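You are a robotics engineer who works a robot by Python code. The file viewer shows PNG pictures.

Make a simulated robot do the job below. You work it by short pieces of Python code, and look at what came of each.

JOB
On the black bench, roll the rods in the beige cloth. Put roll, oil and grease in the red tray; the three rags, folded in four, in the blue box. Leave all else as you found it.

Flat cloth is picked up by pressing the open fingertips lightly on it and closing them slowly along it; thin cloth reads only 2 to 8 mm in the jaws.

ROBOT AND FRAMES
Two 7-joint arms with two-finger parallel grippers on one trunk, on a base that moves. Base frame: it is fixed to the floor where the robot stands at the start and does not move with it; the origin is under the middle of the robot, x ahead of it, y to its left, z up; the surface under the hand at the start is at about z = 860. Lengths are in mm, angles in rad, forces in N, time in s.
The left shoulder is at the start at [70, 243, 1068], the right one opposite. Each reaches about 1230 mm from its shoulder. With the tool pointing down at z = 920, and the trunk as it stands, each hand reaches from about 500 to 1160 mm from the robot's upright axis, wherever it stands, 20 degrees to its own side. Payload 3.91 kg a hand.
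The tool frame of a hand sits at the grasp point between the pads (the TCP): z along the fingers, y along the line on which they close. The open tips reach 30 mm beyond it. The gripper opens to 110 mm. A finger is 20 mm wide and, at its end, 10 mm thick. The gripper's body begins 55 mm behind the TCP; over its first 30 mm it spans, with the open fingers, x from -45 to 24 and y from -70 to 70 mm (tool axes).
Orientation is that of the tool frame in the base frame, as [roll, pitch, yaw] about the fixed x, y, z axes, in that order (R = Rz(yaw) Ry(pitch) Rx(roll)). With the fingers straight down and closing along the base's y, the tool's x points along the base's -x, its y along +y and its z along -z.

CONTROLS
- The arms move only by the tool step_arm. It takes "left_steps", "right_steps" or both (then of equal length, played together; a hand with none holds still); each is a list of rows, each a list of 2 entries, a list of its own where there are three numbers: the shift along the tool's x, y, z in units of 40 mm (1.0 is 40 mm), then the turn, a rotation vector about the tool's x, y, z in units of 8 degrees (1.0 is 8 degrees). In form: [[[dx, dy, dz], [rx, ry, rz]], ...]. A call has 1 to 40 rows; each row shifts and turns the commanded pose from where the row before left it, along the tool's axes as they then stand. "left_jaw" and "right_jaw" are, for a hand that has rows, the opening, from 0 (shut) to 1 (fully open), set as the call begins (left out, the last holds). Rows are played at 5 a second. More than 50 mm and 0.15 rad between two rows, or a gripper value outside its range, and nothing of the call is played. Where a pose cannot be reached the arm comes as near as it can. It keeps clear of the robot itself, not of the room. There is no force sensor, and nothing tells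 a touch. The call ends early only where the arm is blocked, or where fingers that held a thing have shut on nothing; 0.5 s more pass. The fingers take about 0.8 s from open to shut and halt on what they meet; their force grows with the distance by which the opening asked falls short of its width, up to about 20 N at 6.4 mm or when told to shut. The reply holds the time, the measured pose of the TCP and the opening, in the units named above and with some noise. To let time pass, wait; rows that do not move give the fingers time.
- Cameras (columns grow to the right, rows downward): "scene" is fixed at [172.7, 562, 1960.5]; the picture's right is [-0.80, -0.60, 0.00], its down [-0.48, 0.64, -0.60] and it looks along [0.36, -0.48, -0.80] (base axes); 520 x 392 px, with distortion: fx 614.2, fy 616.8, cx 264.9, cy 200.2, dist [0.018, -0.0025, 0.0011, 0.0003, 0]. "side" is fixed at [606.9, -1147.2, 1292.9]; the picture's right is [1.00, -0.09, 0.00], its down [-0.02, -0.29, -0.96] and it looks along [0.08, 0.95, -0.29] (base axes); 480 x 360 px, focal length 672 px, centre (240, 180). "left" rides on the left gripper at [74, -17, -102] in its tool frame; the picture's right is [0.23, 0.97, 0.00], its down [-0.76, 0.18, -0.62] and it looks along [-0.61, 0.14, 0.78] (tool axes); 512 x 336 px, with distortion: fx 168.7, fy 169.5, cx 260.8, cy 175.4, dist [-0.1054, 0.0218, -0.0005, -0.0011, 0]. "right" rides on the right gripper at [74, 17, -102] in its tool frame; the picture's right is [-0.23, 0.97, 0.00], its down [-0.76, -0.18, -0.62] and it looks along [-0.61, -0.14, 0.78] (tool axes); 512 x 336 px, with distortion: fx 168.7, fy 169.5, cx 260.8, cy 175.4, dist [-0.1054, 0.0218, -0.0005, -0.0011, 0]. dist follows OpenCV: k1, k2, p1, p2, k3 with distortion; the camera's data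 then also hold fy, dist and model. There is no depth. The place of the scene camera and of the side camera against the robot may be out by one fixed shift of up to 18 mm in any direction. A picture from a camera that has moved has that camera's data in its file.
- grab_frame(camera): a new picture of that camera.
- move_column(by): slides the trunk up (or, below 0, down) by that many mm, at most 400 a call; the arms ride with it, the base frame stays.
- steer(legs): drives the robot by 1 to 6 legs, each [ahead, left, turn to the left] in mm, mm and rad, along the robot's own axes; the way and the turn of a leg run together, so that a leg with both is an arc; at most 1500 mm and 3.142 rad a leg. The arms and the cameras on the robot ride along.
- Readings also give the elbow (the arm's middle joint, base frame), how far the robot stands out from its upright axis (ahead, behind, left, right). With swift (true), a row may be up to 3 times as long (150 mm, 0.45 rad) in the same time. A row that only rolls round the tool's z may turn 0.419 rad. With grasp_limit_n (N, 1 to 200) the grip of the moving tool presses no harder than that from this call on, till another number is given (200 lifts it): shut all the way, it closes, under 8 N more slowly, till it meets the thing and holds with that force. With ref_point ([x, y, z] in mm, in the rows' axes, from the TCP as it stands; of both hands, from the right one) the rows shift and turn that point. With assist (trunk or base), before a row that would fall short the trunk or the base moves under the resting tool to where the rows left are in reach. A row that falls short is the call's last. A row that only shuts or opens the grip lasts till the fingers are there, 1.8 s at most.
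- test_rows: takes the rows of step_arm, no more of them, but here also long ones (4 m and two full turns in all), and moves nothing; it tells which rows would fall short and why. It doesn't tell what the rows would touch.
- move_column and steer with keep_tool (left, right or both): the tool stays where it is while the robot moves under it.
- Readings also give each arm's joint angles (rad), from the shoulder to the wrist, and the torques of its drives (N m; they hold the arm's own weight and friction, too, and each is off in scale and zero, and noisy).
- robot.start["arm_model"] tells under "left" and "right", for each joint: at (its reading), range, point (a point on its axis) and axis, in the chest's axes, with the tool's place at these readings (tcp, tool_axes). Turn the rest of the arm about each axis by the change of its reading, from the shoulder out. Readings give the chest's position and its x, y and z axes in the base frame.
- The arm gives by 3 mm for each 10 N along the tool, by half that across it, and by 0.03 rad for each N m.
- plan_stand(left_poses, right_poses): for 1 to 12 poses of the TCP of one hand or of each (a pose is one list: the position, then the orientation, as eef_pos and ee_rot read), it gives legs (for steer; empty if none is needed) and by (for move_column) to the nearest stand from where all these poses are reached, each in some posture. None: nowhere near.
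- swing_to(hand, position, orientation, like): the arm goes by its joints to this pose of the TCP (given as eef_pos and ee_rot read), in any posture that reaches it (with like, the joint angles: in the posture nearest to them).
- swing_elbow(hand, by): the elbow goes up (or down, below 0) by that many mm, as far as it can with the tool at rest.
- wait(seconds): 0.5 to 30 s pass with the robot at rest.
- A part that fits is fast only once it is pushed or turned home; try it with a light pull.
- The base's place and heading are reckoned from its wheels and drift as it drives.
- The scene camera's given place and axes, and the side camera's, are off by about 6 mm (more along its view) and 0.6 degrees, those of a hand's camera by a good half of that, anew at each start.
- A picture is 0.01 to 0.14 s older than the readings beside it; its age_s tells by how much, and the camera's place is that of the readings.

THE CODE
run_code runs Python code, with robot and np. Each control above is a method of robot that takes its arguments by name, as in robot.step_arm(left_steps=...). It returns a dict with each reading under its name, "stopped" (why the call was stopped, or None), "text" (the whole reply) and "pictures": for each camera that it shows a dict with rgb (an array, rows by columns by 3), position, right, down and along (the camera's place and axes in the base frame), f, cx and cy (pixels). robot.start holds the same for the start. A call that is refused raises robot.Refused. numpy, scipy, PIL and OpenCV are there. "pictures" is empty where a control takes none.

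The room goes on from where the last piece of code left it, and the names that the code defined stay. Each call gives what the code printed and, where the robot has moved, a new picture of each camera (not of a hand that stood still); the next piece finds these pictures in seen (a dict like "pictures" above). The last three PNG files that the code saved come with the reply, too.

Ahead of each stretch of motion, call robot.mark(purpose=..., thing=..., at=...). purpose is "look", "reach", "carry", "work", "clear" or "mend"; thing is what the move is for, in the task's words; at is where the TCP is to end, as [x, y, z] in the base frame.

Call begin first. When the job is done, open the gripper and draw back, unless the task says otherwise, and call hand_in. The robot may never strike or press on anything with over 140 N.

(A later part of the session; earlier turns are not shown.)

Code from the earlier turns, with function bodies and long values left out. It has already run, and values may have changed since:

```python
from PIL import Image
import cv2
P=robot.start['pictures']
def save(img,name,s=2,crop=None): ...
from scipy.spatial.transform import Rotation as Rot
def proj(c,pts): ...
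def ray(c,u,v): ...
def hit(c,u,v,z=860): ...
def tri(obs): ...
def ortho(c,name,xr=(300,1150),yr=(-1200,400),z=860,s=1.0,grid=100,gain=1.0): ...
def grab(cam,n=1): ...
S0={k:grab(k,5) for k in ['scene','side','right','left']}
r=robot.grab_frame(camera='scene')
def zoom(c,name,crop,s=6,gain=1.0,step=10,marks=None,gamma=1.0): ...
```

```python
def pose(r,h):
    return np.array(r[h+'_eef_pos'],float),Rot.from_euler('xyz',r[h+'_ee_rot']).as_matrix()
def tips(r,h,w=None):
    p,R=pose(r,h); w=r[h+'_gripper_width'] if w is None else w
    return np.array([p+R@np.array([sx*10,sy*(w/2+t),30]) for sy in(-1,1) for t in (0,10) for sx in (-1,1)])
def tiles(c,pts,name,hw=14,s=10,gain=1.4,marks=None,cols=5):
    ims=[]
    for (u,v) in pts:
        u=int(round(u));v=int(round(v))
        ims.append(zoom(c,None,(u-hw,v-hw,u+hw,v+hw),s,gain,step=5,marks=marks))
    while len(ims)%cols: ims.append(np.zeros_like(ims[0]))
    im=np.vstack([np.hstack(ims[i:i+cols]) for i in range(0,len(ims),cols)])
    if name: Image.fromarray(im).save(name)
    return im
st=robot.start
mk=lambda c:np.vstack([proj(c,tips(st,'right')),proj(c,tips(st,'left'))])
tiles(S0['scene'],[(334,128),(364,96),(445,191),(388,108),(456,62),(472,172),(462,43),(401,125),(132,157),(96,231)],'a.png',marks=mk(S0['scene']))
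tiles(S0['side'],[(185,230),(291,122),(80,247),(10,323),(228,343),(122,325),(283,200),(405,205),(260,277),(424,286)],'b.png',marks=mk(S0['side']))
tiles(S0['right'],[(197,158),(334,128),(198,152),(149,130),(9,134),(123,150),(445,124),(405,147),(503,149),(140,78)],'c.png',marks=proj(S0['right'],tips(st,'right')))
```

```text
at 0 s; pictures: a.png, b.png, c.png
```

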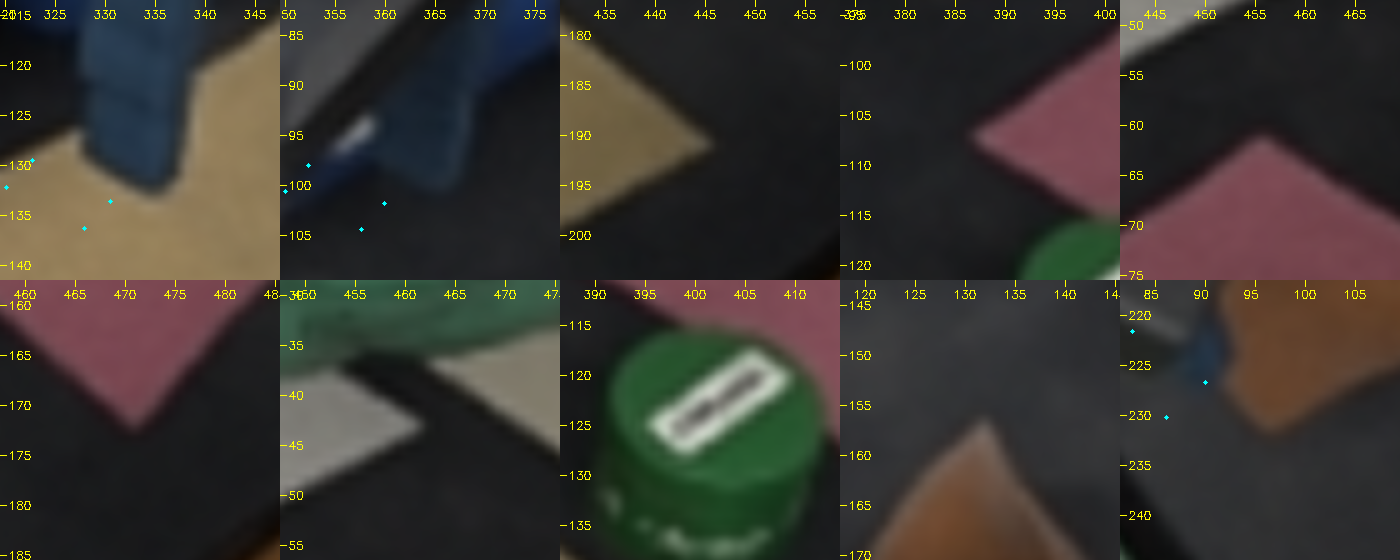

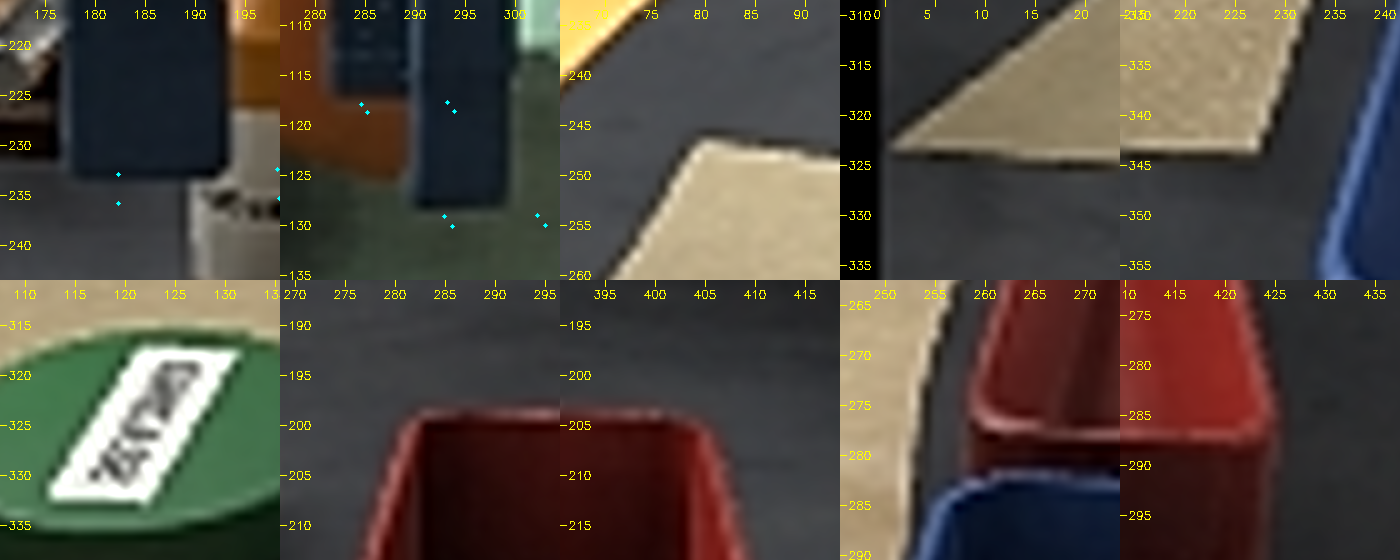

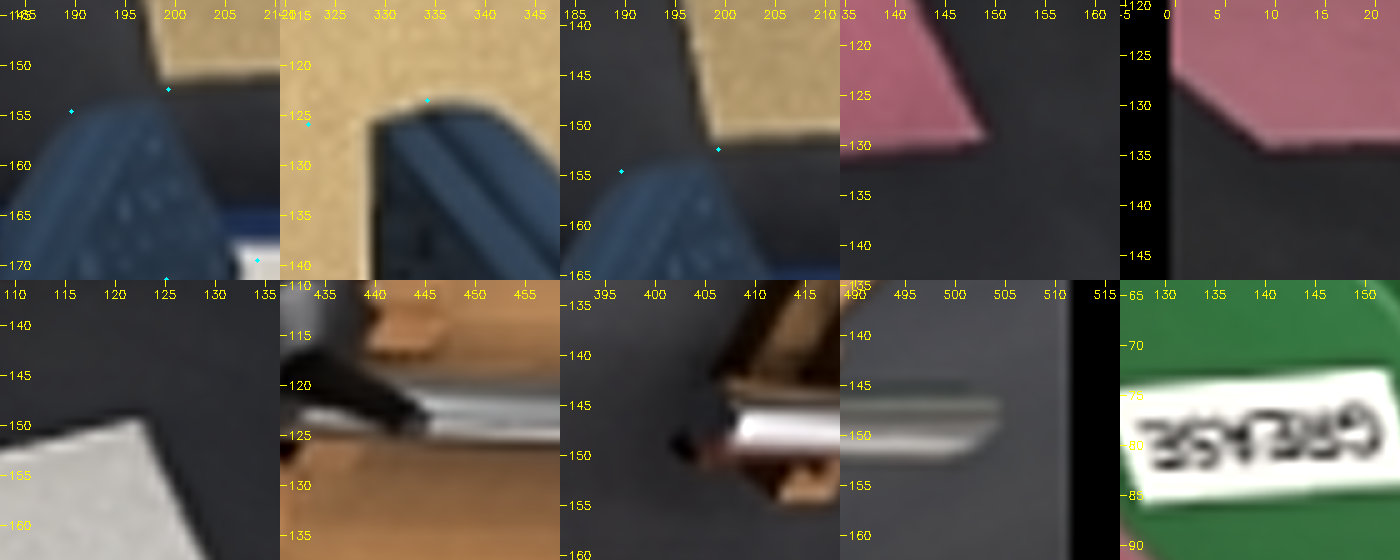

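```python
from scipy.optimize import least_squares
def camR(c): return np.stack([c['right'],c['down'],c['along']],1)
def orthon(M):
    U,_,Vt=np.linalg.svd(M);return U@Vt
# corrections: [dx,dy,dz in camera axes, rotvec in camera axes]
CAL={k:np.zeros(6) for k in ['scene','side','left','right']}
ODO={0:np.zeros(3)}   # per epoch: world = Rz(a)*(reported-pivot)+pivot+(dx,dy)
EPOCH=0
PIV=np.array([600.,-250.,0])
def odo_T(o):
    Rz=Rot.from_rotvec([0,0,o[2]]).as_matrix();return Rz,PIV-Rz@PIV+np.array([o[0],o[1],0])
def fix(c,name,cal=None,odo=None):
    cal=CAL if cal is None else cal;odo=ODO if odo is None else odo
    R=orthon(camR(c));k=cal[name];p=c['position']+R@k[:3];R=R@Rot.from_rotvec(k[3:]).as_matrix()
    if name in('left','right'):
        Rz,t=odo_T(odo[c.get('epoch',EPOCH)]);p=Rz@p+t;R=Rz@R
    d=dict(c);d.update(position=p,right=R[:,0],down=R[:,1],along=R[:,2]);return d
for k in S0:S0[k]['epoch']=0
OBS=[]  # (camname,cam,pointname or (epoch,xyz) or ('tool',xyz),u,v,sigma)
def ob(name,c,pt,u,v,s=0.5): OBS.append((name,{k:w for k,w in c.items() if k not in('rgb','f32')},pt,u,v,s))
def tp(r,h,x,y,z=30,ep=None):
    p,R=pose(r,h);return (EPOCH if ep is None else ep,p+R@np.array([x,y,z]))
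c=S0['scene']
for pt,u,v,s in [(tp(st,'right',10,65),335.3,133.6,.9),(tp(st,'right',-10,65),327.7,129.3,.9),(tp(st,'right',10,-55),365.3,100.8,.9),
 ('t_bFL',269.2,163.3,.4),('t_bFR',353.2,111.3,.4),('t_bNL',359,254.3,.4),('t_bNR',445.8,191,.4),('t_pFL',386.5,107,.4),('t_pFR',455.8,60.8,.4),('t_pNL',470.8,172.8,.4),('t_wNR',462.2,43,.4),
 ('gFL',395.3,124.6,.4),('gNL',399,128.3,.4),('gNR',409.7,120.5,.4),('gFR',406,117,.4),('oil',287.3,169.2,.5)]: ob('scene',c,pt,u,v,s)
for i,(X,Y) in enumerate([(720,504),(797,579),(874,658),(954,738),(1038,823),(1122,908)]): ob('scene',c,'rR%d'%(5-i),129.5+X/6,99.5+Y/6,.6)
c=S0['side']
for pt,u,v,s in [(tp(st,'right',10,-65),177.3,233.6,.9),(tp(st,'right',-10,-65),193.3,233.3,.9),(tp(st,'left',10,-65),290,128.5,.9),(tp(st,'left',-10,-65),299.3,128.3,.9),
 ('t_bNL',79.3,246.3,.5),('t_bNR',0,323.5,.6),('t_bFR',227.5,343.8,.5),('t_bFL',257.5,259.5,.5),('gNL',121.5,317,.5),('gFL',131.7,317.3,.5),('gFR',122,333.2,.5),('gNR',112,332.3,.5),('oil',200.1,191.5,.5)]: ob('side',c,pt,u,v,s)
for i,(X,Y) in zip([0,1,2,4,5],[(163,351),(281,357),(404,361),(654,374),(780,380)]): ob('side',c,'rR%d'%i,89.5+X/5,149.5+Y/5,.6)
c=S0['right']
for pt,u,v,s in [('t_bFR',198.6,151.6,.4),('t_pFL',149.3,129.6,.4),('t_pFR',9,134.3,.5),('oil',445,124,.7),('gNL',152.3,72.4,.4),('gFR',127.5,86,.5),('gNR',124.3,74,.7),('gFL',155,83.7,.7),('rR5',405,147.5,1.2),
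 (tp(st,'right',10,-55),198.3,153.3,1.5),(tp(st,'right',10,55),328.6,125.6,1.5)]: ob('right',c,pt,u,v,s)
PTS={};ZT=861.
def BA(verbose=True):
    global ZT
    names=sorted({o[2] for o in OBS if isinstance(o[2],str)})
    for n in names:
        if n not in PTS:
            L=[(fix(o[1],o[0]),o[3],o[4]) for o in OBS if isinstance(o[2],str) and o[2]==n]
            PTS[n]=hit(*L[0],861) if (n.startswith('t_') or len(L)<2) else tri(L)[0]
    cams=['scene','side','left','right'];eps=[e for e in ODO if e!=0]
    x0=np.concatenate([CAL[k] for k in cams]+[[ZT]]+[ODO[e] for e in eps]+[PTS[n] for n in names])
    def un(x):
        cal={k:x[6*i:6*i+6] for i,k in enumerate(cams)};odo={0:np.zeros(3)};j=25
        for e in eps: odo[e]=x[j:j+3];j+=3
        return cal,x[24],odo,{n:x[j+3*i:j+3*i+3] for i,n in enumerate(names)}
    def res(x):
        cal,zt,odo,pts=un(x);R=[];cache={}
        for nm,c,pt,u,v,s in OBS:
            key=(nm,c['position'].tobytes(),c['along'].tobytes(),c.get('epoch'))
            if key not in cache: cache[key]=fix(c,nm,cal,odo)
            if isinstance(pt,str):X=pts[pt]
            else:
                Rz,t=odo_T(odo[pt[0]]);X=Rz@pt[1]+t
            R+=list((proj(cache[key],X)-[u,v])/s)
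        for k in cams:
            R+=list(cal[k][:3]/(12 if k in('scene','side') else 3))+list(cal[k][3:]/(0.009 if k in('scene','side') else 0.005))
        for e in eps:R+=list(odo[e]/[15,15,0.02])
        for n in names:
            R.append((pts[n][2]-zt)/0.5 if n.startswith('t_') else (pts[n][2]-885)/100)
        R.append((zt-861)/5)
        return np.array(R)
    s=least_squares(res,x0,x_scale='jac',loss='soft_l1',f_scale=2)
    cal,zt,odo,pts=un(s.x);CAL.update(cal);ODO.update(odo);PTS.update(pts);ZT=zt
    if verbose:
        print('zt',round(zt,1));[print(k,np.round(cal[k][:3],1),np.round(np.degrees(cal[k][3:]),2)) for k in cams];print({e:np.round(o,4) for e,o in odo.items()})
        rr=s.fun[:2*len(OBS)].reshape(-1,2);print('rms',np.sqrt((rr**2).mean()))
        for o,r_ in zip(OBS,rr):
            if abs(r_).max()>2:print('  big',o[0],o[2],np.round(r_*o[5],1))
np.set_printoptions(suppress=True,precision=1,linewidth=160)
BA()
for n,p in PTS.items():print(n,p)
```

```text
zt 860.6
scene [-9.3 -5.9 12.4] [-0.5 -0.2 -0.2]
side [  8.5  -0.1 -10.5] [-0.1 -0.1  0.3]
left [ 0. -0.  0.] [ 0.  0. -0.]
right [-1.7 -1.3  5.6] [-0.  -0.  -0.1]
{0: array([0., 0., 0.])}
rms 0.3135552902798775
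gFL [ 543.2 -413.4  898.4]
gFR [ 535.  -449.6  897.7]
gNL [ 531.  -410.2  897.6]
gNR [ 522.8 -445.4  897.2]
oil [ 637.  -111.   960.1]
rR0 [499.6 -26.1 884.5]
rR1 [541.7 -36.7 884.6]
rR2 [585.  -47.2 885.5]
rR3 [627.9 -58.  885. ]
rR4 [671.1 -68.9 885.4]
rR5 [714.3 -79.6 885.3]
t_bFL [ 725.5 -167.4  860.5]
t_bFR [ 659.9 -422.9  860.9]
t_bNL [431.7 -85.3 860.7]
t_bNR [ 365.1 -341.8  860.4]
t_pFL [ 601.7 -485.7  860.7]
t_pFR [ 544.1 -742.3  860.6]
t_pNL [ 344.1 -421.9  860.6]
t_wNR [ 562.7 -816.6  860.6]
at 0 s; pictures: none, as the robot has not moved
```

```python
TH=np.radians(-14.0);RB=Rot.from_rotvec([0,0,TH]).as_matrix()
W=lambda p:np.asarray(p,float)@RB.T   # bench->world
B=lambda p:np.asarray(p,float)@RB     # world->bench
def bcam(c,name):
    d=fix(c,name)
    for k in('position','right','down','along'):d[k]=B(d[k])
    return d
C0={k:bcam(S0[k],k) for k in S0}
for n,p in PTS.items():print(n,B(p))
c=C0['scene']
for X,Y in [(703,1208),(620,1114),(537,1020),(459,930),(384,843),(311,759)]:print('rod left end',hit(c,129.5+X/6,99.5+Y/6,885))
print('tray rim', [B(tri([(fix(S0['scene'],'scene'),*a),(fix(S0['side'],'side'),*b)])[0]) for a,b in [((202.5,179.5),(282,199.5)),((148.5,123),(405,205)),((317,109.5),(259,277)),((260.5,62),(424.5,286.5))]])
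print('box rim', [B(tri([(fix(S0['scene'],'scene'),*a),(fix(S0['side'],'side'),*b)])[0]) for a,b in [((277.5,62),(404,292))]])
print('rod dia',np.linalg.norm(hit(c,129.5+303/6,99.5+746/6,885)-hit(c,129.5+319/6,99.5+772/6,885)))
ortho(c,'o1.png',xr=(350,1100),yr=(-750,450),z=861,s=1.3,gain=1.4,grid=50)
ortho(c,'o2.png',xr=(700,1100),yr=(-450,250),z=912,s=2,gain=1.4,grid=50)
ortho(C0['side'],'o3.png',xr=(700,1100),yr=(-450,250),z=912,s=2,gain=1.4,grid=50)
```

```text
gFL [ 627.1 -269.7  898.4]
gFR [ 627.9 -306.8  897.7]
gNL [ 614.5 -269.5  897.6]
gNR [ 615.  -305.7  897.2]
oil [644.9  46.4 960.1]
rR0 [491.1  95.5 884.5]
rR1 [534.5  95.4 884.6]
rR2 [579.1  95.7 885.5]
rR3 [623.2  95.7 885. ]
rR4 [667.9  95.5 885.4]
rR5 [712.3  95.6 885.3]
t_bFL [744.5  13.1 860.5]
t_bFR [ 742.6 -250.7  860.9]
t_bNL [439.5  21.6 860.7]
t_bNR [ 436.9 -243.4  860.4]
t_pFL [ 701.4 -325.7  860.7]
t_pFR [ 707.6 -588.6  860.6]
t_pNL [ 435.9 -326.1  860.6]
t_wNR [ 743.6 -656.2  860.6]
rod left end [491.3 274.8 885. ]
rod left end [534.9 275.3 885. ]
rod left end [580.  275.7 885. ]
rod left end [624.4 275.7 885. ]
rod left end [668.7 275.7 885. ]
rod left end [713.  275.7 885. ]
tray rim [array([767.8, 179.1, 908.6]), array([984.4, 180.3, 907.5]), array([ 769.5, -152.7,  908.4]), array([ 984.7, -151.9,  908.4])]
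box rim [array([ 955.4, -182.3,  912.7])]
rod dia 12.611506204180536
at 0 s; pictures: o1.png, o2.png, o3.png
```

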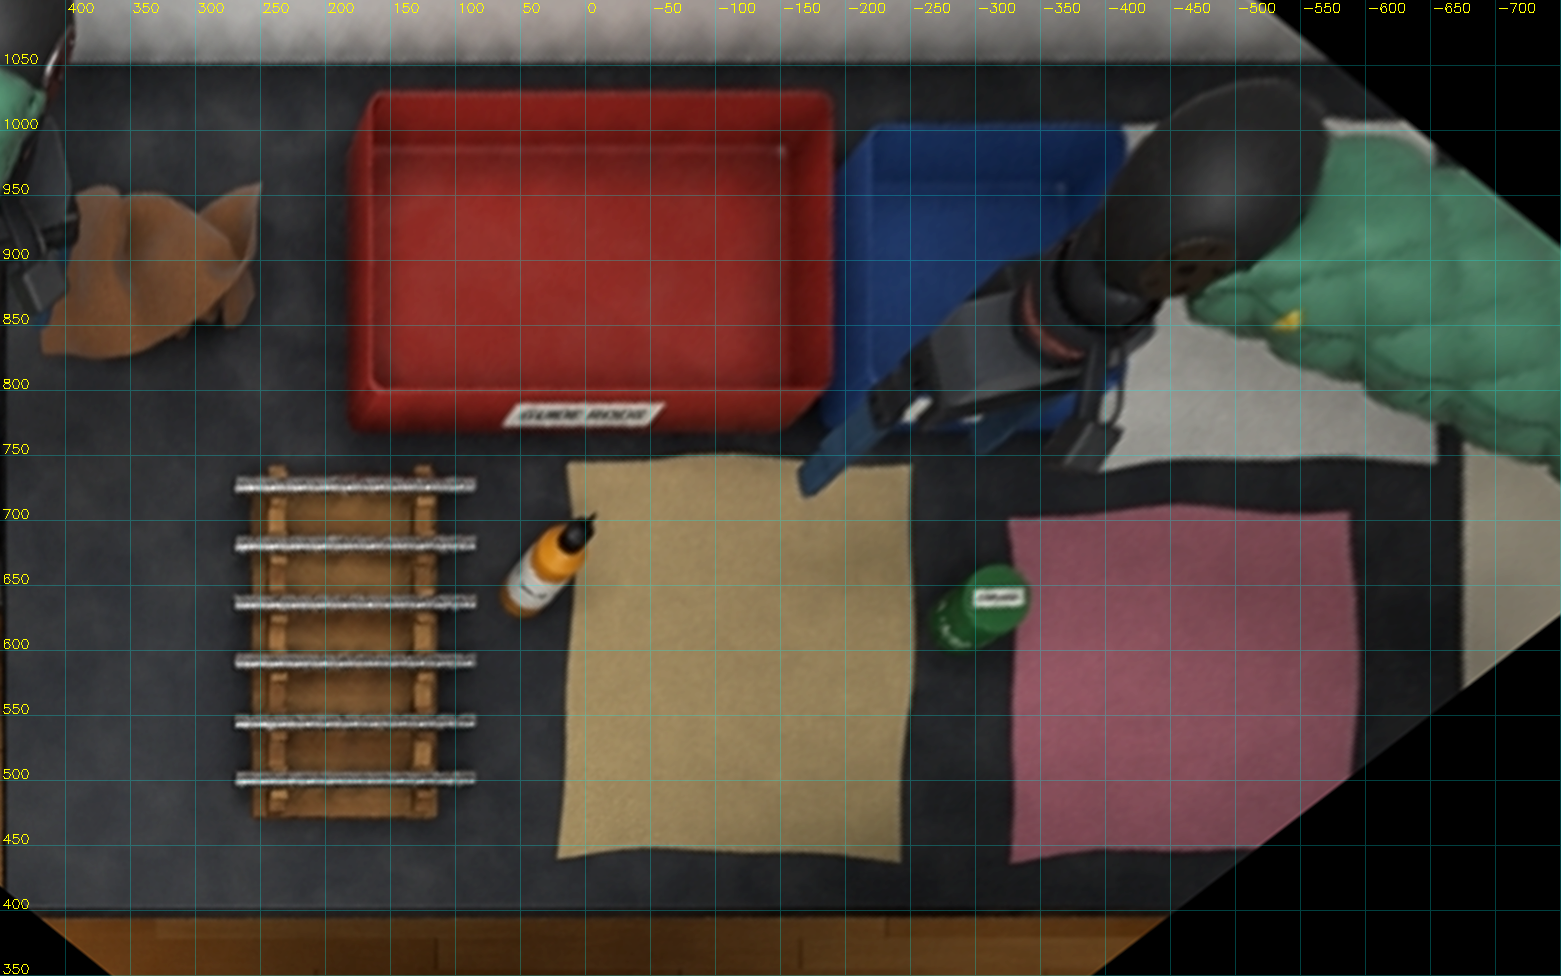

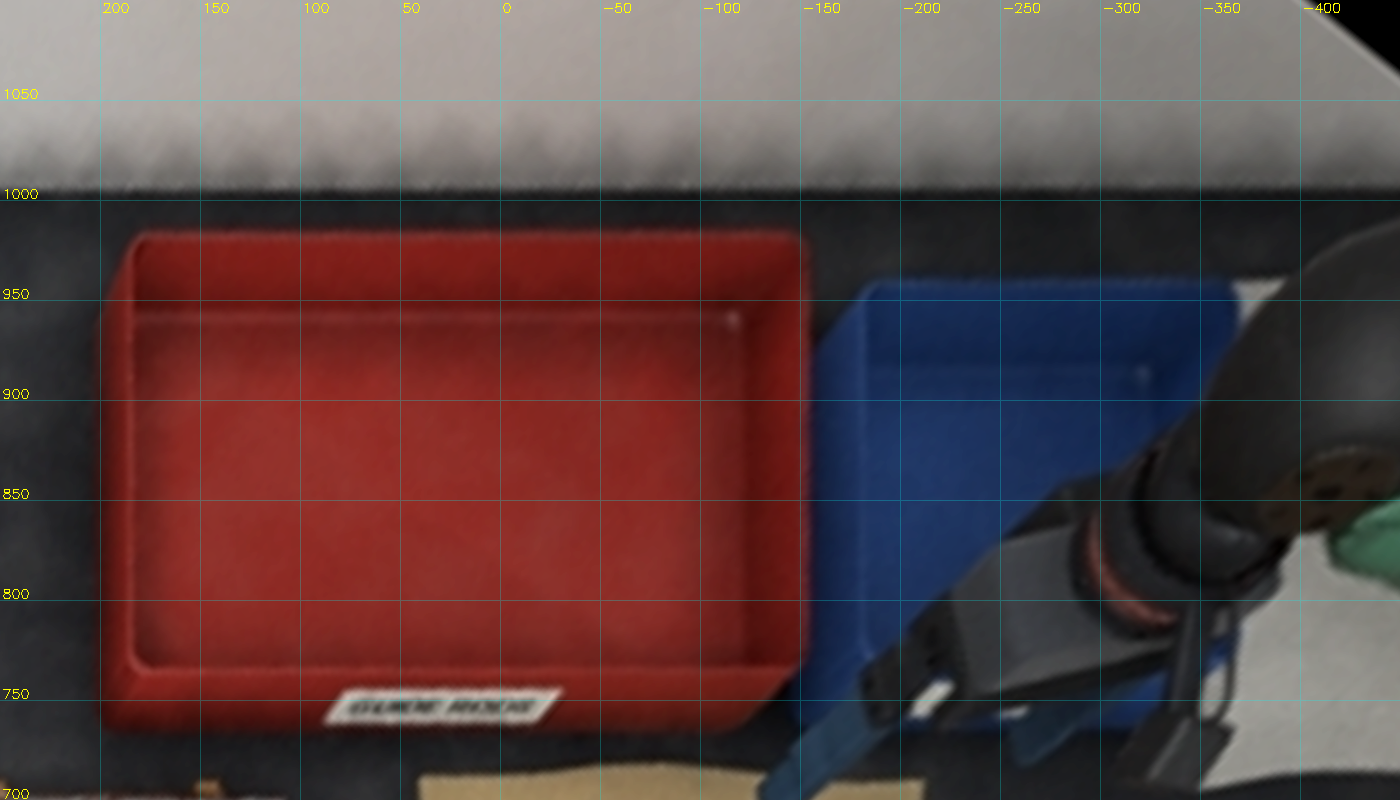

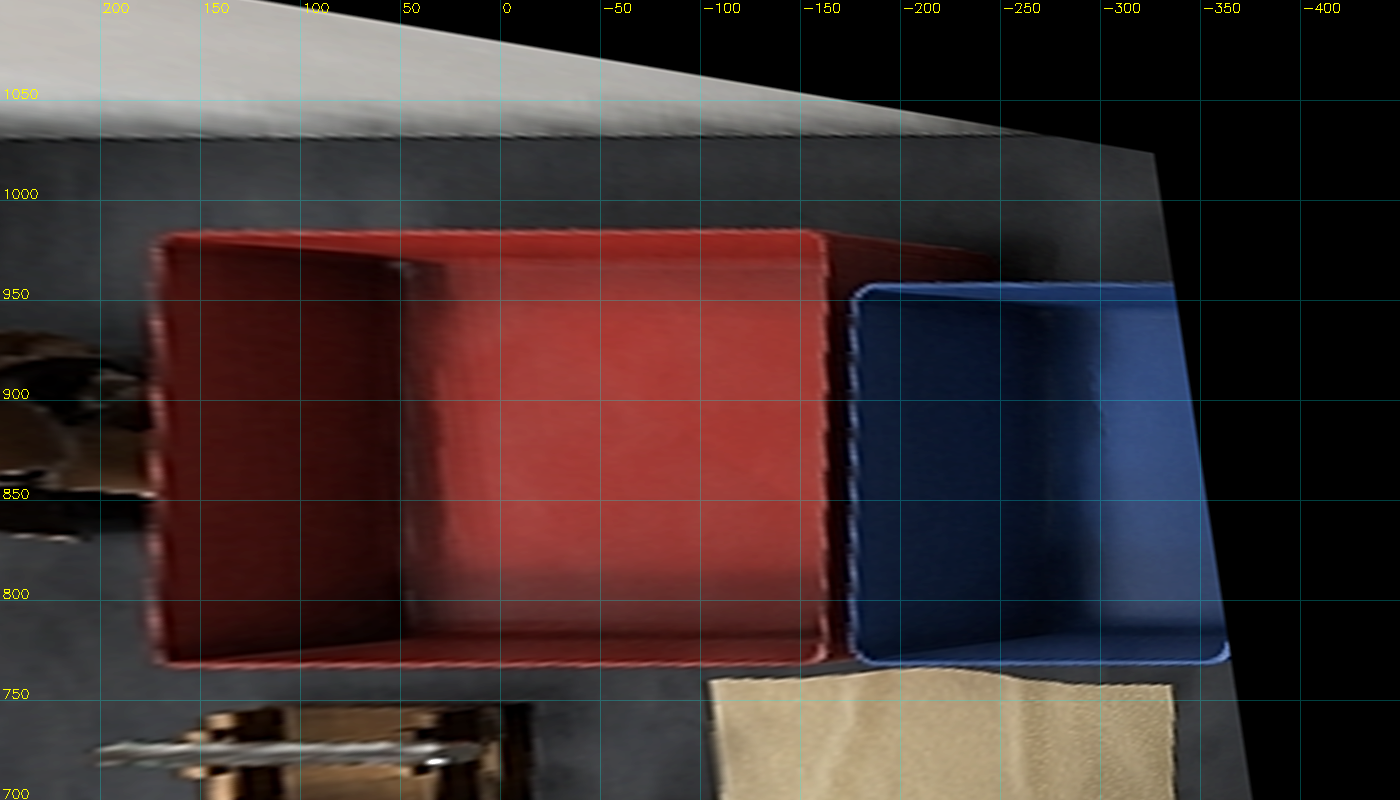

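```python
from scipy.spatial.transform import Slerp
AM=robot.start['arm_model']
def fk(h,q,full=False):
    m=AM[h];T=np.eye(4);pts=[]
    for i in range(7):
        a=np.array(m['axis'][i]);p=np.array(m['point'][i]);pts.append(T[:3,:3]@p+T[:3,3])
        R=Rot.from_rotvec(a/np.linalg.norm(a)*(q[i]-m['at'][i])).as_matrix();M=np.eye(4);M[:3,:3]=R;M[:3,3]=p-R@p;T=T@M
    p=T[:3,:3]@np.array(m['tcp'])+T[:3,3];R=T[:3,:3]@orthon(np.array(m['tool_axes']).T)
    return (p,R,pts) if full else (p,R)
def ik(h,p,R,q0):
    lo,hi=np.array(AM[h]['range']).T;q0=np.clip(q0,lo+1e-3,hi-1e-3)
    def f(q):
        a,b=fk(h,q);return np.concatenate([(a-p),200*Rot.from_matrix(b@R.T).as_rotvec(),0.5*(q-q0)])
    s=least_squares(f,q0,bounds=(lo,hi));return s.x,np.linalg.norm(s.fun[:6])
def Rd(head=0,tu=0,tv=0):
    """tool down; head: deg about z from 'camera toward the robot'; tu: top of the tool leans to +u (deg); tv: top leans to +v"""
    R0=np.diag([-1.,1,-1])
    return Rot.from_euler('y',tu,degrees=True).as_matrix()@Rot.from_euler('x',-tv,degrees=True).as_matrix()@Rot.from_euler('z',head,degrees=True).as_matrix()@R0
np.set_printoptions(suppress=True,precision=2,linewidth=160)
def chk(base,col,L):
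    for h,p,R in L:
        q,e=ik(h,np.array(p)-[base[0]+12,base[1],1067+col],R,np.array(AM[h]['at']))
        print(h,p,'err',round(e,1),q,'elbow',(fk(h,q,True)[2][3]+[base[0]+12,base[1],1067+col]).round())
L=[('left',(491,185,911),Rd(-90)),('left',(713,185,911),Rd(-90)),('left',(455,-30,890),Rd(-90)),('right',(455,-200,890),Rd(-90)),
('left',(520,-115,895),Rd(-90,-35)),('left',(560,-115,895),Rd(-90,45)),('left',(560,-30,900),Rd(-90,50)),('right',(560,-200,900),Rd(-90,50)),('left',(830,10,900),Rd(-90)),('left',(930,120,920),Rd(-90)),('right',(930,-80,900),Rd(-90)),('left',(930,275,920),Rd(-45)),('left',(835,415,890),Rd(-45)),('right',(920,-273,900),Rd(-90))]
chk((-60,-100),150,L)
```

```text
left (491, 185, 911) err 0.0 [ 1.51  1.15 -1.79  2.3   1.38 -1.39 -0.4 ] elbow [ 266.  622. 1198.]
left (713, 185, 911) err 0.0 [ 1.5   0.9  -1.71  1.78  1.49 -1.4  -0.68] elbow [ 376.  544. 1191.]
left (455, -30, 890) err 0.0 [ 1.47  0.7  -1.79  2.3   1.33 -1.41  0.06] elbow [ 447.  463. 1168.]
right (455, -200, 890) err 0.0 [ 1.27  0.78 -1.58  2.32 -1.87  1.55 -0.03] elbow [ 404. -697. 1101.]
left (520, -115, 895) err 0.0 [ 1.58  0.45 -1.98  2.28  0.73 -1.48  0.42] elbow [ 515.  346. 1215.]
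left (560, -115, 895) err 0.0 [ 1.23  0.44 -1.49  1.67  2.02 -1.79 -0.28] elbow [ 491.  341. 1058.]
left (560, -30, 900) err 0.0 [ 1.22  0.57 -1.49  1.7   2.08 -1.86 -0.34] elbow [ 461.  405. 1063.]
right (560, -200, 900) err 0.0 [ 1.56  0.58 -1.95  1.72 -0.85  1.63 -0.55] elbow [ 483. -610. 1205.]
left (830, 10, 900) err 0.0 [ 1.48  0.51 -1.68  1.42  1.52 -1.41 -0.66] elbow [ 499.  377. 1172.]
left (930, 120, 920) err 0.0 [ 1.48  0.5  -1.65  1.11  1.56 -1.44 -0.97] elbow [ 502.  371. 1176.]
right (930, -80, 900) err 0.0 [ 1.47  0.17 -1.67  0.93 -1.57  1.42 -0.8 ] elbow [ 549. -396. 1164.]
left (930, 275, 920) err 0.0 [ 1.48  0.65 -1.64  1.07  1.57 -1.43 -0.37] elbow [ 463.  442. 1178.]
left (835, 415, 890) err 0.0 [ 1.45  0.93 -1.67  1.28  1.56 -1.38 -0.42] elbow [ 364.  554. 1177.]
right (920, -273, 900) err 0.0 [ 1.47  0.46 -1.66  1.13 -1.59  1.41 -0.9 ] elbow [ 510. -550. 1169.]
at 0 s; pictures: none, as the robot has not moved
```

```python
LAST=robot.start
def show(r):
    s='t=%.1f stopped=%s'%(r['time_s'],r['stopped'])
    for h in('left','right'):
        p,R=bpose(r,h);s+='\n %s %s z-axis %s x-axis %s w=%.1f'%(h,p.round(1),R[:,2].round(2),R[:,0].round(2),r[h+'_gripper_width'])
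    print(s)
def bpose(r,h):
    p,R=pose(r,h);Rz,t=odo_T(ODO[EPOCH]);return B(Rz@p+t),RB.T@Rz@R
def rep(p,R=None):
    Rz,t=odo_T(ODO[EPOCH]);q=Rz.T@(W(p)-t)
    return q if R is None else (q,Rz.T@RB@R)
def leg_to(ub,vb,head=TH):
    x,y,a=LAST['robot x, y, heading'];d=rep([ub,vb,0])[:2]-[x,y];dth=head-ODO[EPOCH][2]-a
    c,s=np.cos(-a-dth/2),np.sin(-a-dth/2);k=1 if abs(dth)<1e-3 else (dth/2)/np.sin(dth/2)
    return [float(k*(c*d[0]-s*d[1])),float(k*(s*d[0]+c*d[1])),float(dth)]
def mark(purpose,thing,at): robot.mark(purpose=purpose,thing=thing,at=[float(x) for x in rep(at)])
leg=leg_to(-60,-100);print(leg)
mark('reach','rods',[790,198,1164])
r=robot.move_column(by=150);print(r['stopped'])
r=robot.steer(legs=[leg]);LAST=r;print(r['text'])
EPOCH=1;ODO[1]=np.zeros(3);show(r)
```

```text
[-67.87787134455994, -93.72065376163954, -0.24634609527920615]
None
time_s: 4.1
left_eef_pos: [813.1, -5.7, 1166.8]
left_ee_rot: [3.136, 0.0, 2.892]
left_gripper_width: 110.0
left_joint angles: [1.752, 0.827, -1.557, 1.59, 1.689, -1.71, 0.77]
left_joint torques: [42.81, -0.37, 18.55, -3.59, 0.04, -0.11, 0.11]
left_elbow: [514.0, 400.0, 1287.0]
right_eef_pos: [436.2, -526.4, 1166.9]
right_ee_rot: [3.138, 0.002, 2.894]
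right_gripper_width: 110.0
right_joint angles: [1.799, 1.122, -1.52, 2.173, -1.351, 1.719, -2.072]
right_joint torques: [34.65, -11.52, 19.44, -3.55, -0.19, 0.05, 0.03]
right_elbow: [65.0, -857.0, 1278.0]
trunk travel left (down, up): [-661.0, 279.0]
robot x, y, heading: [-79.9, -85.0, -0.246]
stands out: [910.0, 270.0, 700.0, 800.0]
chest position: [-71.8, -89.2, 1215.0]
chest axes: [[0.9693, -0.2457, -0.0077], [0.2457, 0.9693, 0.0025], [0.0068, -0.0043, 1.0]]
t=4.1 stopped=None
 left [ 790.3  191.2 1166.8] z-axis [ 0.    0.01 -1.  ] x-axis [-1.    0.01  0.  ] w=110.0
 right [ 550.6 -405.2 1166.9] z-axis [ 0.  0. -1.] x-axis [-1.  0. -0.] w=110.0
at 4 s; pictures: scene, right, left, side
```

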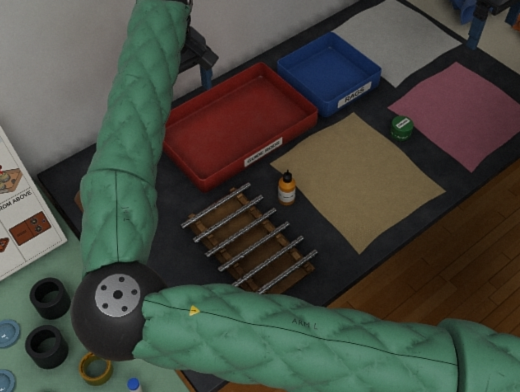

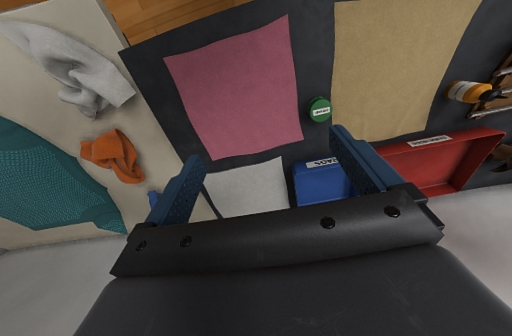

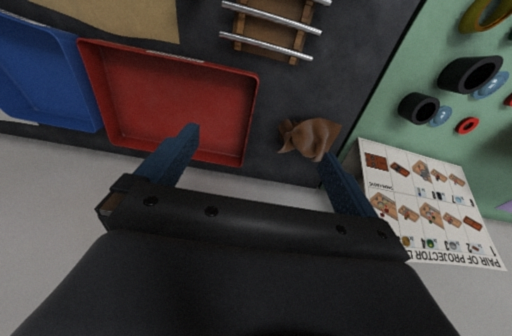

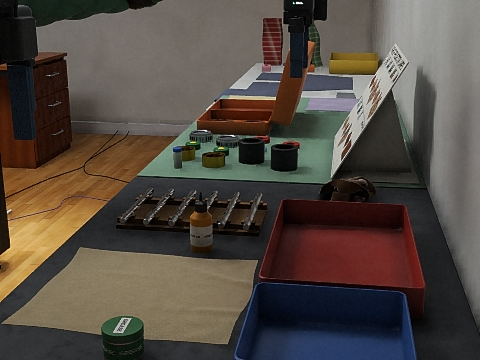

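```python
def snap(cams=('scene','side','right','left'),n=3):
    S={k:grab(k,n) for k in cams}
    for k in S:S[k]['epoch']=EPOCH
    return S
S1=snap(n=4)
def ptiles(c,nm,names,fn,extra=[],**kw):
    f=fix(c,nm);pts=[proj(f,PTS[n]) for n in names]+list(extra)
    print(nm,[(n,tuple(int(round(a)) for a in p)) for n,p in zip(names,pts)])
    return tiles(c,pts,None,marks=[p for p in pts],**kw)
a=ptiles(S1['right'],'right',['t_bFL','t_bNR','t_pFL','t_pFR','t_pNL','t_wNR','oil'],None,extra=[(163,57),(281,156),(320,111)])
Image.fromarray(a).save('a.png')
a=ptiles(S1['left'],'left',['t_bFL','t_bFR','rR5','rR4'],None,extra=[(312,58),(321,32),(195,126),(327,154),(259,77),(78,39)])
Image.fromarray(a).save('b.png')
f=fix(S1['scene'],'scene');g=fix(S1['side'],'side')
TT=np.vstack([tips(LAST,'left'),tips(LAST,'right')])
a=tiles(S1['scene'],[(207,84),(472,44),(395,86),(389,4),(332,29)],None,marks=proj(f,TT))
b=tiles(S1['side'],[(296,72),(27,134),(330,188),(350,182),(365,188)],None,marks=proj(g,TT))
Image.fromarray(np.vstack([a,b])).save('c.png')
```

```text
right [('t_bFL', (424, 130)), ('t_bNR', (334, 1)), ('t_pFL', (303, 140)), ('t_pFR', (212, 161)), ('t_pNL', (288, 12)), ('t_wNR', (196, 175)), ('oil', (508, 98))]
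left [('t_bFL', (179, 46)), ('t_bFR', (25, 4)), ('rR5', (218, 36)), ('rR4', (221, 5))]
at 4 s; pictures: a.png, b.png, c.png
```

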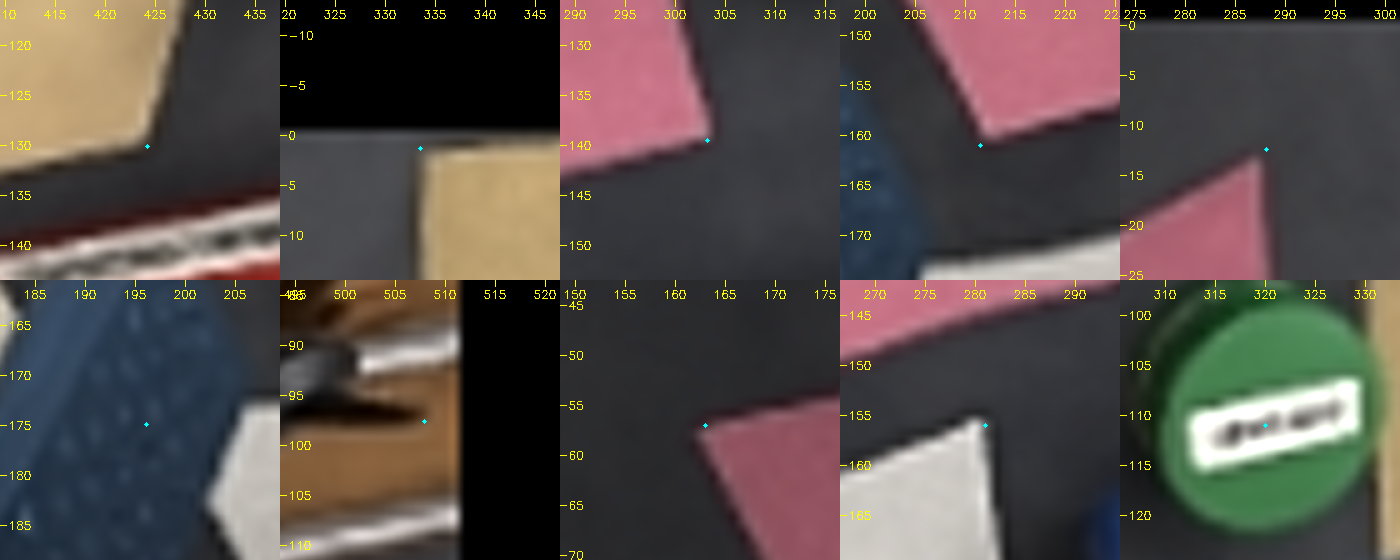

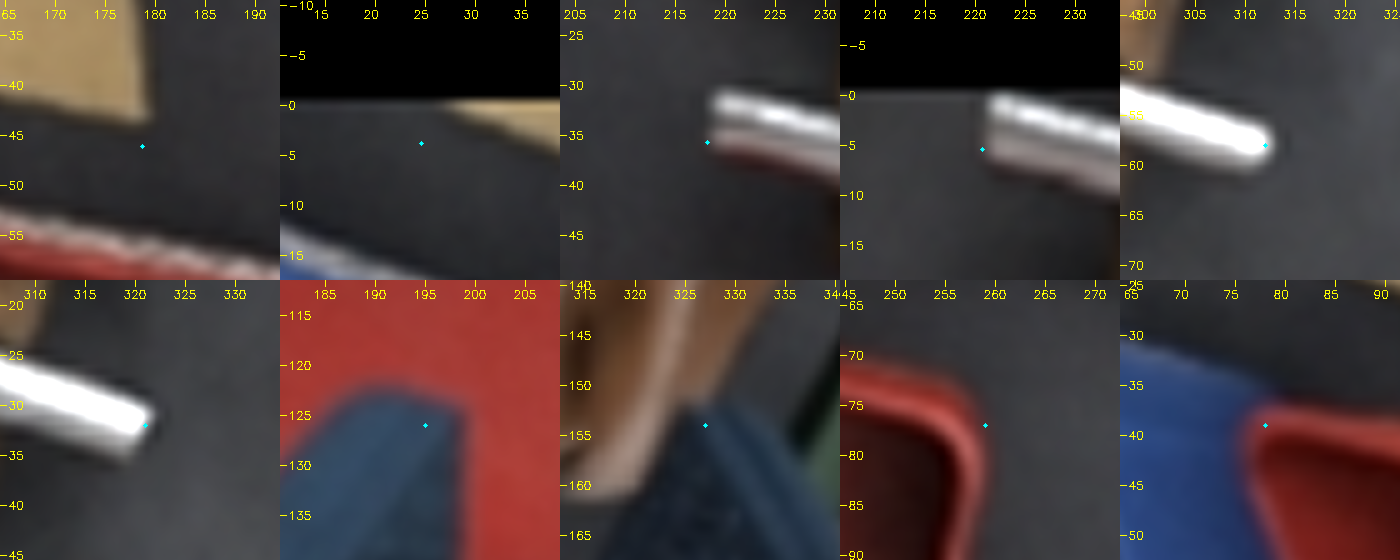

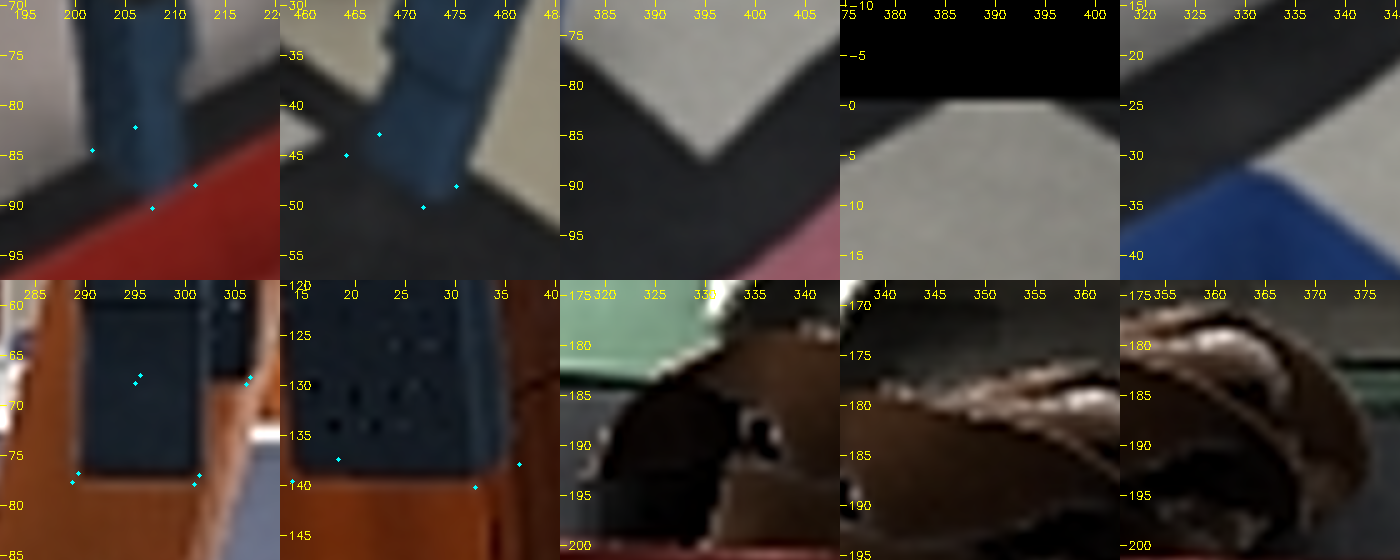

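```python
c=S1['right']
for pt,u,v,s in [('t_bFL',424,129.8,.4),('t_bNR',333.7,1.8,.4),('t_pFL',303.6,139.3,.4),('t_pFR',212,160.5,.4),('t_pNL',287.3,12.8,.4),('oil',508,97.3,.8),('t_pNR',162,57.3,.4),('t_wNL',280.7,155,.4),('gNR',312.3,110,.5),('gFR',313.6,115.7,.5),('gNL',329.4,106,.5),('gFL',329.8,111.8,.5)]: ob('right',c,pt,u,v,s)
ob('right',S0['right'],'t_wNL',122.7,149.2,.4)
c=S1['left']
for pt,u,v,s in [('t_bFL',179.6,44,.4),('rR5',218.7,33.4,.7),('rR4',221.5,2.7,.7),('rL5',311.7,58.3,.8),('rL4',320.7,32.8,.8),(tp(LAST,'left',10,-55),199,124.6,1.5),(tp(LAST,'left',10,55),324.3,152.5,1.5)]: ob('left',c,pt,u,v,s)
c=S1['scene']
for pt,u,v,s in [('t_wNL',395,88,.4),('rL5',129.5+311/6,99.5+759/6,.6),('rL4',129.5+384/6,99.5+843/6,.6),(tp(LAST,'left',10,-55),207.5,89.5,1),(tp(LAST,'right',10,65),473,50,1),(tp(LAST,'right',-10,65),464.8,44.5,1)]: ob('scene',c,pt,u,v,s)
c=S1['side']
for pt,u,v,s in [(tp(LAST,'left',10,-65),289.3,77.5,.9),(tp(LAST,'left',-10,-65),301.7,77.6,.9),(tp(LAST,'right',-10,55),31.3,139.5,1),(tp(LAST,'left',-10,55),307,69.7,1)]: ob('side',c,pt,u,v,s)
np.set_printoptions(suppress=True,precision=3,linewidth=160)
BA()
np.set_printoptions(suppress=True,precision=2,linewidth=160)
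for n,p in PTS.items():print(n,B(p).round(1))

CMD={}
def sync(r=None):
    r=LAST if r is None else r
    for h in('left','right'):CMD[h]=bpose(r,h)
def plan(paths,v=42.,a=0.13,blend=30.,ease=2.,n=None):
    """paths: {hand:[(p,R),...]} same count; v may be a list per segment. returns {hand:[(p,R)...]} per row"""
    hs=list(paths);Wp={h:[CMD[h]]+[(np.array(p,float),R) for p,R in paths[h]] for h in hs};m=len(Wp[hs[0]])-1
    vs=np.broadcast_to(v,(m,));bl=np.broadcast_to(blend,(m,))
    L=np.array([max(max(np.linalg.norm(Wp[h][i+1][0]-Wp[h][i][0]),42/0.13*Rot.from_matrix(Wp[h][i][1].T@Wp[h][i+1][1]).magnitude()*0.13/a) for h in hs) for i in range(m)])+1e-6
    def lin(h,s):
        i=int(min(max(np.floor(s),0),m-1));f=s-i;(p0,R0),(p1,R1)=Wp[h][i],Wp[h][i+1]
        return p0+(p1-p0)*f,R0@Rot.from_rotvec(Rot.from_matrix(R0.T@R1).as_rotvec()*f).as_matrix()
    def mix(A,Bq,f): return A[0]+(Bq[0]-A[0])*f,A[1]@Rot.from_rotvec(Rot.from_matrix(A[1].T@Bq[1]).as_rotvec()*f).as_matrix()
    def at(h,s):
        k=int(round(s))
        if 0<k<m:
            a0=min(.5,bl[k-1]/L[k-1]);a1=min(.5,bl[k-1]/L[k])
            if k-a0<s<k+a1 and a0>0:
                t=.5*(s-k+a0)/a0 if s<k else .5+.5*(s-k)/a1
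                return mix(mix(lin(h,k-a0),lin(h,k),t),mix(lin(h,k),lin(h,k+a1),t),t)
        return lin(h,s)
    ss=np.linspace(0,m,40*m+1);D={h:[at(h,s) for s in ss] for h in hs}
    dt=[]
    for j in range(len(ss)-1):
        i=min(int(ss[j]+1e-9),m-1)
        dt.append(max(max(np.linalg.norm(D[h][j+1][0]-D[h][j][0])/vs[i],Rot.from_matrix(D[h][j][1].T@D[h][j+1][1]).magnitude()/a) for h in hs)+1e-7)
    T=np.concatenate([[0],np.cumsum(dt)]);N=max(int(np.ceil(T[-1]+ease)),1) if n is None else n
    e=min(ease,N/2);k=np.arange(N)+.5;w=np.minimum(1,np.minimum(k,N-k)/e) if e>0 else np.ones(N)
    tt=np.cumsum(w)/w.sum()*T[-1]
    return {h:[at(h,float(np.interp(t,T,ss))) for t in tt] for h in hs}
def torows(h,seq,start=None):
    p,R=CMD[h] if start is None else start;rows=[]
    for q,Q in seq:
        rows.append([[float(x) for x in R.T@(q-p)/40],[float(x) for x in Rot.from_matrix(R.T@Q).as_rotvec()/np.radians(8)]]);p,R=q,Q
    return rows
def play(seqs,jaw={},test=False,quiet=False,**kw):
    global LAST
    N=len(next(iter(seqs.values())))
    if test:
        r=robot.test_rows(**{h+'_steps':torows(h,s[:40]) for h,s in seqs.items()});print(N,'rows:',r['text'][:700]);return r
    for i in range(0,N,40):
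        a={h+'_steps':torows(h,s[i:i+40]) for h,s in seqs.items()}
        for h,j in jaw.items():a[h+'_jaw']=float(np.clip(j/110,0,1))
        r=robot.step_arm(**a,**kw);LAST=r
        for h,s in seqs.items():CMD[h]=s[i:i+40][-1]
        if r['stopped']:
            print('STOPPED',r['text'][:900]);show(r);raise RuntimeError('stopped')
    if not quiet:
        for h in seqs:
            p,R=bpose(r,h);print('t=%.1f %s at %s err %s rot %s w=%.1f'%(r['time_s'],h,p.round(1),(p-CMD[h][0]).round(1),np.degrees(Rot.from_matrix(R@CMD[h][1].T).as_rotvec()).round(1),r[h+'_gripper_width']))
    return r
def go(left=None,right=None,jl=None,jr=None,test=False,quiet=False,limit=None,**kw):
    paths={h:w for h,w in(('left',left),('right',right)) if w is not None}
    jaw={h:w for h,w in(('left',jl),('right',jr)) if w is not None}
    return play(plan(paths,**kw),jaw,test,quiet,**({} if limit is None else {'grasp_limit_n':limit}))
def grip(jl=None,jr=None,n=1,limit=None,quiet=False):
    jaw={h:w for h,w in(('left',jl),('right',jr)) if w is not None}
    return play({h:[CMD[h]]*n for h in jaw},jaw,False,quiet,**({} if limit is None else {'grasp_limit_n':limit}))
sync();print(CMD)
go(left=[((491,185,985),Rd(-90)),((491,185,911),Rd(-90))],test=True)
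```

```text
zt 860.5
scene [-10.2  -8.3  17.1] [-0.6  -0.12 -0.32]
side [ 8.   0.4 -7.6] [-0.13 -0.06  0.18]
left [-1.   0.8  2.4] [-0.09 -0.07 -0.12]
right [-1.9 -1.4  5.9] [-0.06  0.08 -0.  ]
{0: array([0., 0., 0.]), 1: array([ 0.341, -0.895,  0.   ])}
rms 0.395292137539163
gFL [ 627.2 -268.9  898.5]
gFR [ 628.1 -305.8  897.9]
gNL [ 614.7 -268.9  897.7]
gNR [ 615.4 -305.3  897.2]
oil [644.9  46.3 960.3]
rR0 [491.8  94.6 884.7]
rR1 [535.   94.7 884.8]
rR2 [579.4  95.  885.7]
rR3 [623.4  94.9 885. ]
rR4 [667.9  94.8 885.7]
rR5 [712.2  94.9 885.8]
t_bFL [744.3  13.  860.5]
t_bFR [ 742.5 -250.   860.9]
t_bNL [440.5  20.8 860.7]
t_bNR [ 438.4 -243.6  860.4]
t_pFL [ 701.6 -325.   860.6]
t_pFR [ 707.7 -586.7  860.5]
t_pNL [ 437.3 -327.6  860.3]
t_wNR [ 743.9 -654.7  860.5]
rL4 [668.3 274.8 885.8]
rL5 [711.8 274.5 885.8]
t_pNR [ 443.6 -588.9  860.5]
t_wNL [ 736.9 -391.1  860.4]
{'left': (array([ 790.74,  190.46, 1166.8 ]), array([[-1.  ,  0.  ,  0.  ],
       [ 0.  ,  1.  ,  0.01],
       [ 0.  ,  0.01, -1.  ]])), 'right': (array([ 551.28, -406.06, 1166.9 ]), array([[-1.,  0.,  0.],
       [ 0.,  1.,  0.],
       [-0.,  0., -1.]]))}
16 rows: every row is in reach
at 4 s; pictures: scene, side
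```

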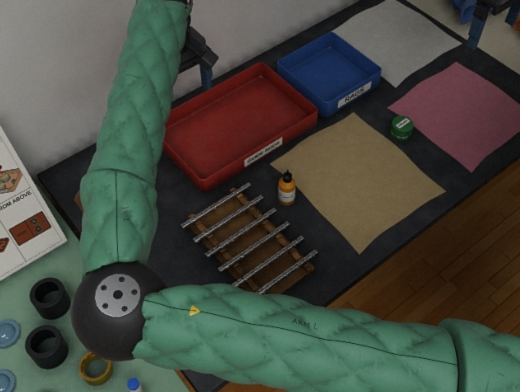

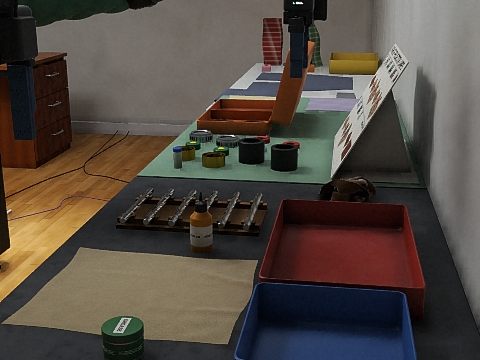

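```python
RODU=[491.6,535.2,579.6,623.8,668.1,712.2];RV=185.0
RL=Rd(-90)
mark('reach','rod',[RODU[0],RV,911])
r=go(left=[((RODU[0]+5,RV,985),RL),((RODU[0],RV,940),RL)],jl=34,v=46,a=0.14)
def cam(name,r=None):
    c=dict((LAST if r is None else r)['pictures'][name]);c['epoch']=EPOCH;return c
print(r['pictures'].keys())
c=bcam(cam('left'),'left')
pts=[[u,v,885.3] for u in RODU for v in (95,130,185,240)]
zoom(cam('left'),'a.png',(0,0,512,260),3,1.3,step=20,marks=proj(c,pts))
```

```text
t=7.8 left at [492.3 186.7 938.6] err [ 0.7  1.7 -1.4] rot [-0.1  0.2  0.3] w=33.8
dict_keys([])
Traceback (most recent call last):
  File "code11", line 9, in <module>
    c=bcam(cam('left'),'left')
           ~~~^^^^^^^^
  File "code11", line 7, in cam
    c=dict((LAST if r is None else r)['pictures'][name]);c['epoch']=EPOCH;return c
           ~~~~~~~~~~~~~~~~~~~~~~~~~~~~~~~~~~~~~~^^^^^^
KeyError: 'left'
at 8 s; pictures: scene, right, left, side
```

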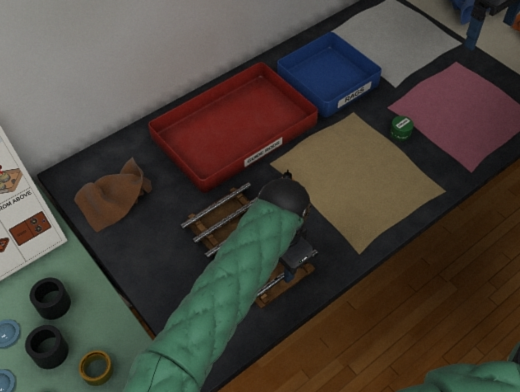

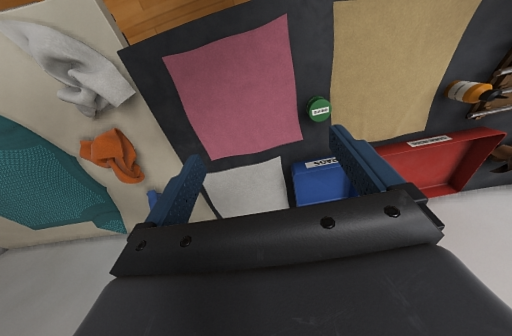

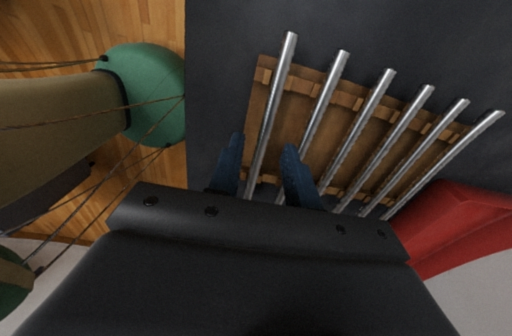

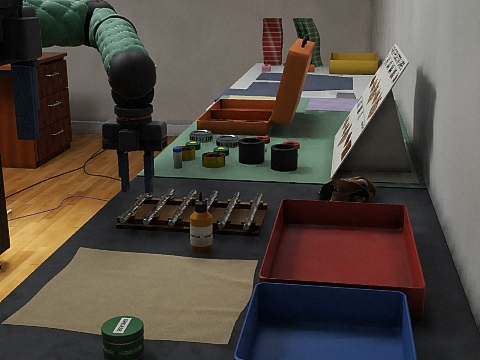

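```python
S2=snap(('left','scene','side'),4)
c=bcam(S2['left'],'left')
pts=[[u,v,885.3] for u in RODU for v in (95,130,185,240,275)]
zoom(S2['left'],'a.png',(200,20,512,230),5,1.3,step=10,marks=np.vstack([proj(c,pts),proj(fix(S2['left'],'left'),tips(LAST,'left'))]))
zoom(S2['side'],'b.png',(100,140,280,240),7,1.5,marks=proj(fix(S2['side'],'side'),tips(LAST,'left')))
zoom(S2['scene'],'c.png',(60,140,170,250),9,1.8)
```

```text
at 8 s; pictures: a.png, b.png, c.png
```

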